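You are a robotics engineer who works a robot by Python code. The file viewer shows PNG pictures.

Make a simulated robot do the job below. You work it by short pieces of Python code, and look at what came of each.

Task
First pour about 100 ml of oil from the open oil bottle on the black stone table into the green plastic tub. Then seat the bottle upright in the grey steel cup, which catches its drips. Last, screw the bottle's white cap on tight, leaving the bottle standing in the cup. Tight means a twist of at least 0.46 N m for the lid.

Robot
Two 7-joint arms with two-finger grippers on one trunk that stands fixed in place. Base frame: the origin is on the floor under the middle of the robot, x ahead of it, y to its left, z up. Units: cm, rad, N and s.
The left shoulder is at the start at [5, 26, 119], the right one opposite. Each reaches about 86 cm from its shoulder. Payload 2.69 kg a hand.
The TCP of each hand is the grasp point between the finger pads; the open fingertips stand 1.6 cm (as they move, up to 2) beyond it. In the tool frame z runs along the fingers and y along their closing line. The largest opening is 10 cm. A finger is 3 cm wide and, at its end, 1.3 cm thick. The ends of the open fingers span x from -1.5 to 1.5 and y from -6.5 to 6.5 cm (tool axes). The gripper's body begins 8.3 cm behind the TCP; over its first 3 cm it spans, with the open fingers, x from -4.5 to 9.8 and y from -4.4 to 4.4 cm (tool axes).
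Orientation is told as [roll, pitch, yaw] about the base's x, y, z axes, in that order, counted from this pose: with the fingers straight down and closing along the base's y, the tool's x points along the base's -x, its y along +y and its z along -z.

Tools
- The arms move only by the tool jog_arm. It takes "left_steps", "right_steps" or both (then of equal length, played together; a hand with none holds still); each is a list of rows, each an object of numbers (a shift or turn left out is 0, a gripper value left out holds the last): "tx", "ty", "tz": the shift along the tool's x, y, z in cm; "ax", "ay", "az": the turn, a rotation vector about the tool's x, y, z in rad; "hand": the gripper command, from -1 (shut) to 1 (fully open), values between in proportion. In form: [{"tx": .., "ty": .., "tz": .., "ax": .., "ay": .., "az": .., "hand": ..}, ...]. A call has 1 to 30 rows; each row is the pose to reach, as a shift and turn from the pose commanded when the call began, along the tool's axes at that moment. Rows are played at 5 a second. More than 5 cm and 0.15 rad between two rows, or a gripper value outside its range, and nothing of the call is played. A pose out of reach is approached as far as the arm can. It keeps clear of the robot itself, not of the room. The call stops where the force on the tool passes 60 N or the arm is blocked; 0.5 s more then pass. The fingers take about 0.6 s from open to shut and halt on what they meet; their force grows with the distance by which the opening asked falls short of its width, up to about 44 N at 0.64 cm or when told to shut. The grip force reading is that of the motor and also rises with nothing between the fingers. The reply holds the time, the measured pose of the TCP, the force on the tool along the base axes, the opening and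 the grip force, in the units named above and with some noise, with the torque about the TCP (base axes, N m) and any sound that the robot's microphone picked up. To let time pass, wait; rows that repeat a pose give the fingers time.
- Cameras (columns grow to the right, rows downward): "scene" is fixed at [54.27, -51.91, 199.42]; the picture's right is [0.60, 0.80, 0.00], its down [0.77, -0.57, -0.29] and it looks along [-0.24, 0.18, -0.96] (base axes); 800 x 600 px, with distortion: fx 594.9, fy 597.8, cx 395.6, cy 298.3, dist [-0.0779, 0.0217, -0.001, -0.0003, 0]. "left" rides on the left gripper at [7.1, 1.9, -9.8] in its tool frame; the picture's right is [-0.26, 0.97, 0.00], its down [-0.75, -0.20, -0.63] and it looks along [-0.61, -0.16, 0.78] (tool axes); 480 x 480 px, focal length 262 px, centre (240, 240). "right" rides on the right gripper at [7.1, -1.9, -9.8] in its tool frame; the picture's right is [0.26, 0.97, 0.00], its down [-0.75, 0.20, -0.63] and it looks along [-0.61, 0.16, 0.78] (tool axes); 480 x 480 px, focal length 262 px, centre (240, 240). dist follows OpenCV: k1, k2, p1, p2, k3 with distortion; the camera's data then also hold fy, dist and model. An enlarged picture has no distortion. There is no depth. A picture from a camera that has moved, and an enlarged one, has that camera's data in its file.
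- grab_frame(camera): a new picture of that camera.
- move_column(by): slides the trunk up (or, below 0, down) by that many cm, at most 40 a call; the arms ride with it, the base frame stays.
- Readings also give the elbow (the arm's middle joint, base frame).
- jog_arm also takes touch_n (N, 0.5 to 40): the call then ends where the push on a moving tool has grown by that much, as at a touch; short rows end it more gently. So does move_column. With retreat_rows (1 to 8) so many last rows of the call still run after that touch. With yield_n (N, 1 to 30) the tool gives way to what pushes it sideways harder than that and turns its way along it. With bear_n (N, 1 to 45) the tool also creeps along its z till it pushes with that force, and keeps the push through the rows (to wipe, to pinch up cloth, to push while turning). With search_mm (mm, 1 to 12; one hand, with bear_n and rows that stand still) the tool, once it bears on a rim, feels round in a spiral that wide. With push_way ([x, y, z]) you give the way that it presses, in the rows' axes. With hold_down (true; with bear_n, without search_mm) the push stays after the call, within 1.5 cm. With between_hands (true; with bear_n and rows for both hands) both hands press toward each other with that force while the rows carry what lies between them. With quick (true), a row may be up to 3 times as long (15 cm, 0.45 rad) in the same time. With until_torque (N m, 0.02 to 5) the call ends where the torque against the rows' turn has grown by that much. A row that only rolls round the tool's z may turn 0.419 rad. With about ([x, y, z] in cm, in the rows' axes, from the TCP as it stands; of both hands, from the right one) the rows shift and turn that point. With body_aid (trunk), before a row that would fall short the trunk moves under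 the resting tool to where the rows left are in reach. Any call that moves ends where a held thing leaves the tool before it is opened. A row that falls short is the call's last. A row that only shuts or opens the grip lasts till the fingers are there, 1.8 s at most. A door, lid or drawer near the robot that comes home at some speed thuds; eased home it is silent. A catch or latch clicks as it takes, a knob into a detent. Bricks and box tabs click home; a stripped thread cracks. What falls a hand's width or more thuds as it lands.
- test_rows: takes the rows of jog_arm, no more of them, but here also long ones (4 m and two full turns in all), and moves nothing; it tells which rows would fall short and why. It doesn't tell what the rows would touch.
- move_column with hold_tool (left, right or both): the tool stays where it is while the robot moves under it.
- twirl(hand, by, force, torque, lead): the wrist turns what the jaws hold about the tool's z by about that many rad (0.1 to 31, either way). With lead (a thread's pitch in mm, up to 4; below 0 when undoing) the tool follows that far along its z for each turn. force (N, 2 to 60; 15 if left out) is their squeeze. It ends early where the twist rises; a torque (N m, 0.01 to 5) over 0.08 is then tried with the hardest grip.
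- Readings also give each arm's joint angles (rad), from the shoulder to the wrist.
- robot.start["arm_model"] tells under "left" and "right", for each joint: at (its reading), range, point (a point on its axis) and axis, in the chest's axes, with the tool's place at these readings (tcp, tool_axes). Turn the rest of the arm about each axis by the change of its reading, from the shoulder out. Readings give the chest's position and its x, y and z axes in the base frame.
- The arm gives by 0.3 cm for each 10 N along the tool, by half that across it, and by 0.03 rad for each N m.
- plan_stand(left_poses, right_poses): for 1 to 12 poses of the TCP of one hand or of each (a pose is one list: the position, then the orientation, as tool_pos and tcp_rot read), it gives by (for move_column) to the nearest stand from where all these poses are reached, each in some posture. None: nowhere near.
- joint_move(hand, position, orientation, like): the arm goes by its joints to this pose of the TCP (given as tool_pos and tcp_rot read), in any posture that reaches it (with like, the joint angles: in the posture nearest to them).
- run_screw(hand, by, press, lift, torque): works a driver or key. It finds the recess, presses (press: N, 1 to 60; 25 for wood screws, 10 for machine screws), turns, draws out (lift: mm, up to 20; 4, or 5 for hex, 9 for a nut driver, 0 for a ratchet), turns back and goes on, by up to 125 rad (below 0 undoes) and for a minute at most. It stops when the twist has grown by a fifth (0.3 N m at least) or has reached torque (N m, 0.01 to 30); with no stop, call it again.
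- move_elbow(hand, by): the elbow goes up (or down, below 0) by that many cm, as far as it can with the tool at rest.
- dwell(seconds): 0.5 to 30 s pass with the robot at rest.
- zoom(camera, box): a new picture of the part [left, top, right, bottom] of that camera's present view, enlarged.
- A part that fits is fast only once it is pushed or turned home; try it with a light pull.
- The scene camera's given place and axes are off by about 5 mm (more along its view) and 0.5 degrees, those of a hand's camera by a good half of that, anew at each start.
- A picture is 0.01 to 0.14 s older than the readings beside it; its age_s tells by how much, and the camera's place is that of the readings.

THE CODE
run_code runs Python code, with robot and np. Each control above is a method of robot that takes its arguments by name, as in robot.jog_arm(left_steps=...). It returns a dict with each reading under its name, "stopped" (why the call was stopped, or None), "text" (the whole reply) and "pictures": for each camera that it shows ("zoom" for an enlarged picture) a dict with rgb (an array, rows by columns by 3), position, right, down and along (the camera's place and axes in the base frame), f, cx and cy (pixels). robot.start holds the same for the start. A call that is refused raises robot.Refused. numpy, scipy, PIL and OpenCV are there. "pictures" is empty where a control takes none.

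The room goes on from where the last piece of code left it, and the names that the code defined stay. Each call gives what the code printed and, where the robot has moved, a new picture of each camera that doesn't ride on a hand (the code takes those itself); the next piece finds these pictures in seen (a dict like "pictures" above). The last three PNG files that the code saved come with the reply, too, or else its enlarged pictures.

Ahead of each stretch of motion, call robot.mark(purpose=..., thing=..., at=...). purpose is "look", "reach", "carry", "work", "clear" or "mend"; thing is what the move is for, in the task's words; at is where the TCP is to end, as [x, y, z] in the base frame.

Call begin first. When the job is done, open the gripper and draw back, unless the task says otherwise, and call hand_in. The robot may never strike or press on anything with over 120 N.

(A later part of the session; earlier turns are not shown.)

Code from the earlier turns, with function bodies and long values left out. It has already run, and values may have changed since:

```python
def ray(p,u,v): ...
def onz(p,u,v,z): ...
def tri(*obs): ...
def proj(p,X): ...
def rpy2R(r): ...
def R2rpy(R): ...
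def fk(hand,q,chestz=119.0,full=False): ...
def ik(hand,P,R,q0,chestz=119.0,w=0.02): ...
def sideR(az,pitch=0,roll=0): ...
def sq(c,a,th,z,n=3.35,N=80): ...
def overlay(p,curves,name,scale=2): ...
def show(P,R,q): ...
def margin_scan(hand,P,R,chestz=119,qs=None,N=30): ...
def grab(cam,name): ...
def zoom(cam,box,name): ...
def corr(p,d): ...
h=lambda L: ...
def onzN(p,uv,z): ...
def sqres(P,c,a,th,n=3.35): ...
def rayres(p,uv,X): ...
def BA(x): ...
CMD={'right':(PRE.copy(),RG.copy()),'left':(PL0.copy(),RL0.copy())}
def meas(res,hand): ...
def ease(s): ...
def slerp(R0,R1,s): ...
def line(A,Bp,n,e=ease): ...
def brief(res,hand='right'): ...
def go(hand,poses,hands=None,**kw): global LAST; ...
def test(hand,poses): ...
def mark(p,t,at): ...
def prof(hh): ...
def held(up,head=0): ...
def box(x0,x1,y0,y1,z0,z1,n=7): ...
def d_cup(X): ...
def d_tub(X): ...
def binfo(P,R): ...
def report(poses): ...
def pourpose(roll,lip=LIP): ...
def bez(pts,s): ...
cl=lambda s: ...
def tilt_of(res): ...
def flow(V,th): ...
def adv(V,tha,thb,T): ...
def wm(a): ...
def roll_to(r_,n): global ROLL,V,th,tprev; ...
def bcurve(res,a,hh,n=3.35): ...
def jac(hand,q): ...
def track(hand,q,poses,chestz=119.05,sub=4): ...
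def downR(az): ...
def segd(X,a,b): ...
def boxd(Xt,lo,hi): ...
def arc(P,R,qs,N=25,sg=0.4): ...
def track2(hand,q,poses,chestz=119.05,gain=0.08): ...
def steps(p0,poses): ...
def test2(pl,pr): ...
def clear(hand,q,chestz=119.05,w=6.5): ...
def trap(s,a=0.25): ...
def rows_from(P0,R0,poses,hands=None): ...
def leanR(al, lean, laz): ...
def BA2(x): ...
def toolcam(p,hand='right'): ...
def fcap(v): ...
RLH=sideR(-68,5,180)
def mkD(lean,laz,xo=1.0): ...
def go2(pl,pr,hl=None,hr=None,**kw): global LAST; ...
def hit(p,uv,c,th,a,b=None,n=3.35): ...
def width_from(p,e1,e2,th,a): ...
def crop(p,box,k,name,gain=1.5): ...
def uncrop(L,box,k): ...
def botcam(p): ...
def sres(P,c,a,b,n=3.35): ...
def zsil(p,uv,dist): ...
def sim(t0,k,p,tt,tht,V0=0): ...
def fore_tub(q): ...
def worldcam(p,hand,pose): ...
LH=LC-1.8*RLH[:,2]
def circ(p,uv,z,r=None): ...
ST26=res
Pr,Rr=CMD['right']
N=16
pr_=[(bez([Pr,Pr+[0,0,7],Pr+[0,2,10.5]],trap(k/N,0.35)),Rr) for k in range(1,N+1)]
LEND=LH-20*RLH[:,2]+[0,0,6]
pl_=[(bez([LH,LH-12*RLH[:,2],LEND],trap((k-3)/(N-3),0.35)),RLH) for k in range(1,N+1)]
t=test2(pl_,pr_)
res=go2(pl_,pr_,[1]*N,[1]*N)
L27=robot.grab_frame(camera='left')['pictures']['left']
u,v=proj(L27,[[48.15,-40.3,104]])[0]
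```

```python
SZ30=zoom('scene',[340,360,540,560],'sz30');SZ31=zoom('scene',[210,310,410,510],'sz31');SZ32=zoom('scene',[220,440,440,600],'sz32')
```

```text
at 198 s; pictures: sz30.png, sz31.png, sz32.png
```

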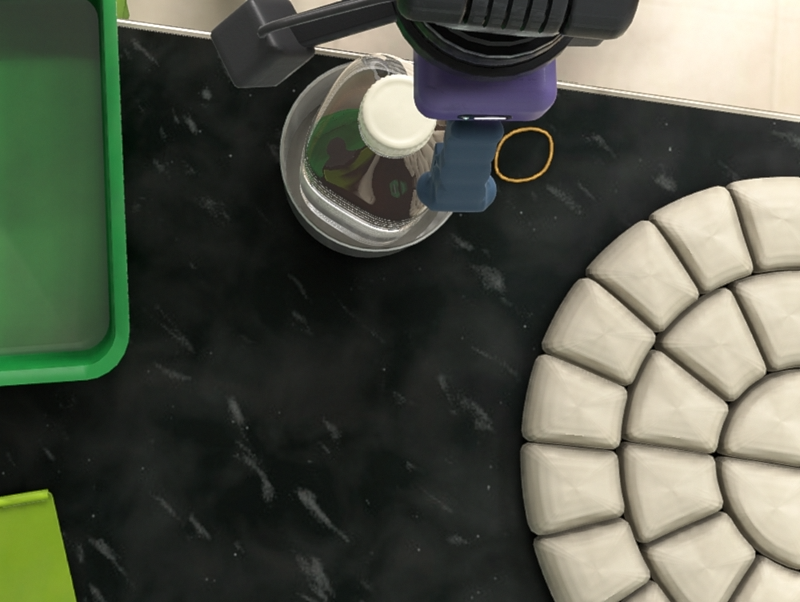

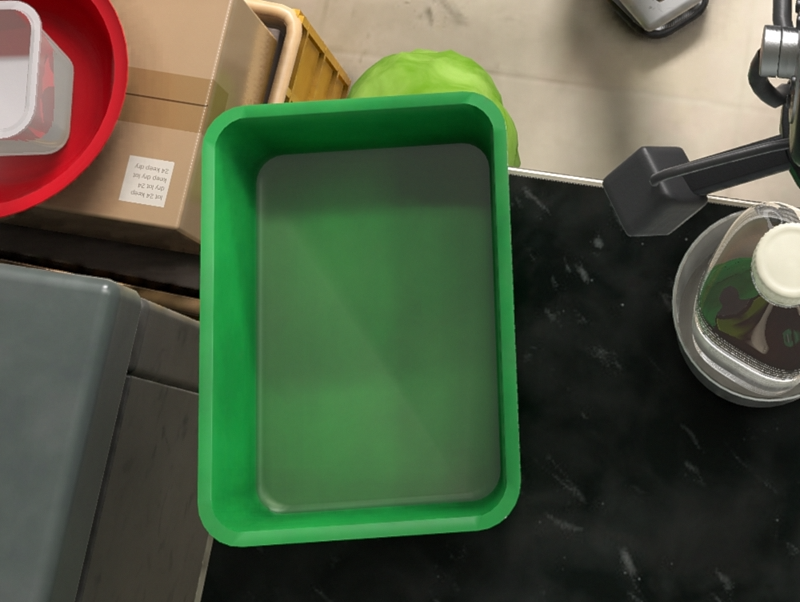

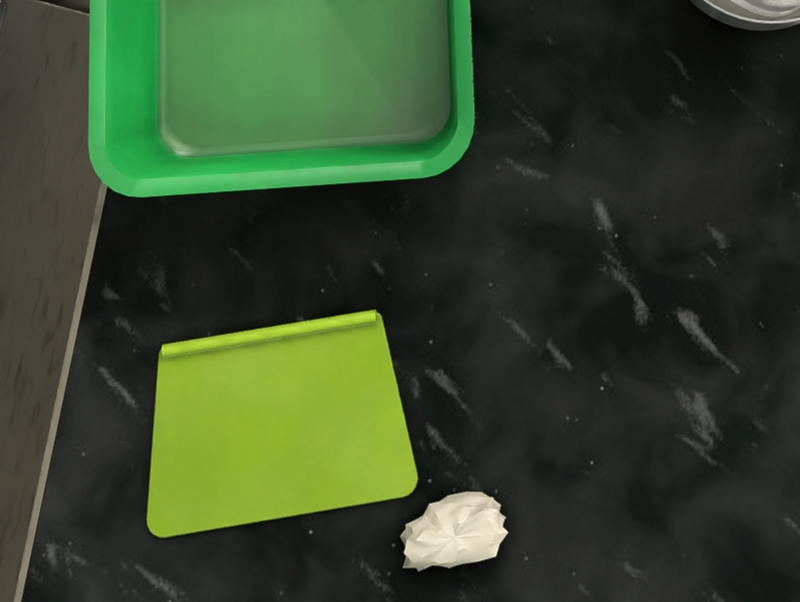

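Request:
hand_in()

```text
Handed in.
```

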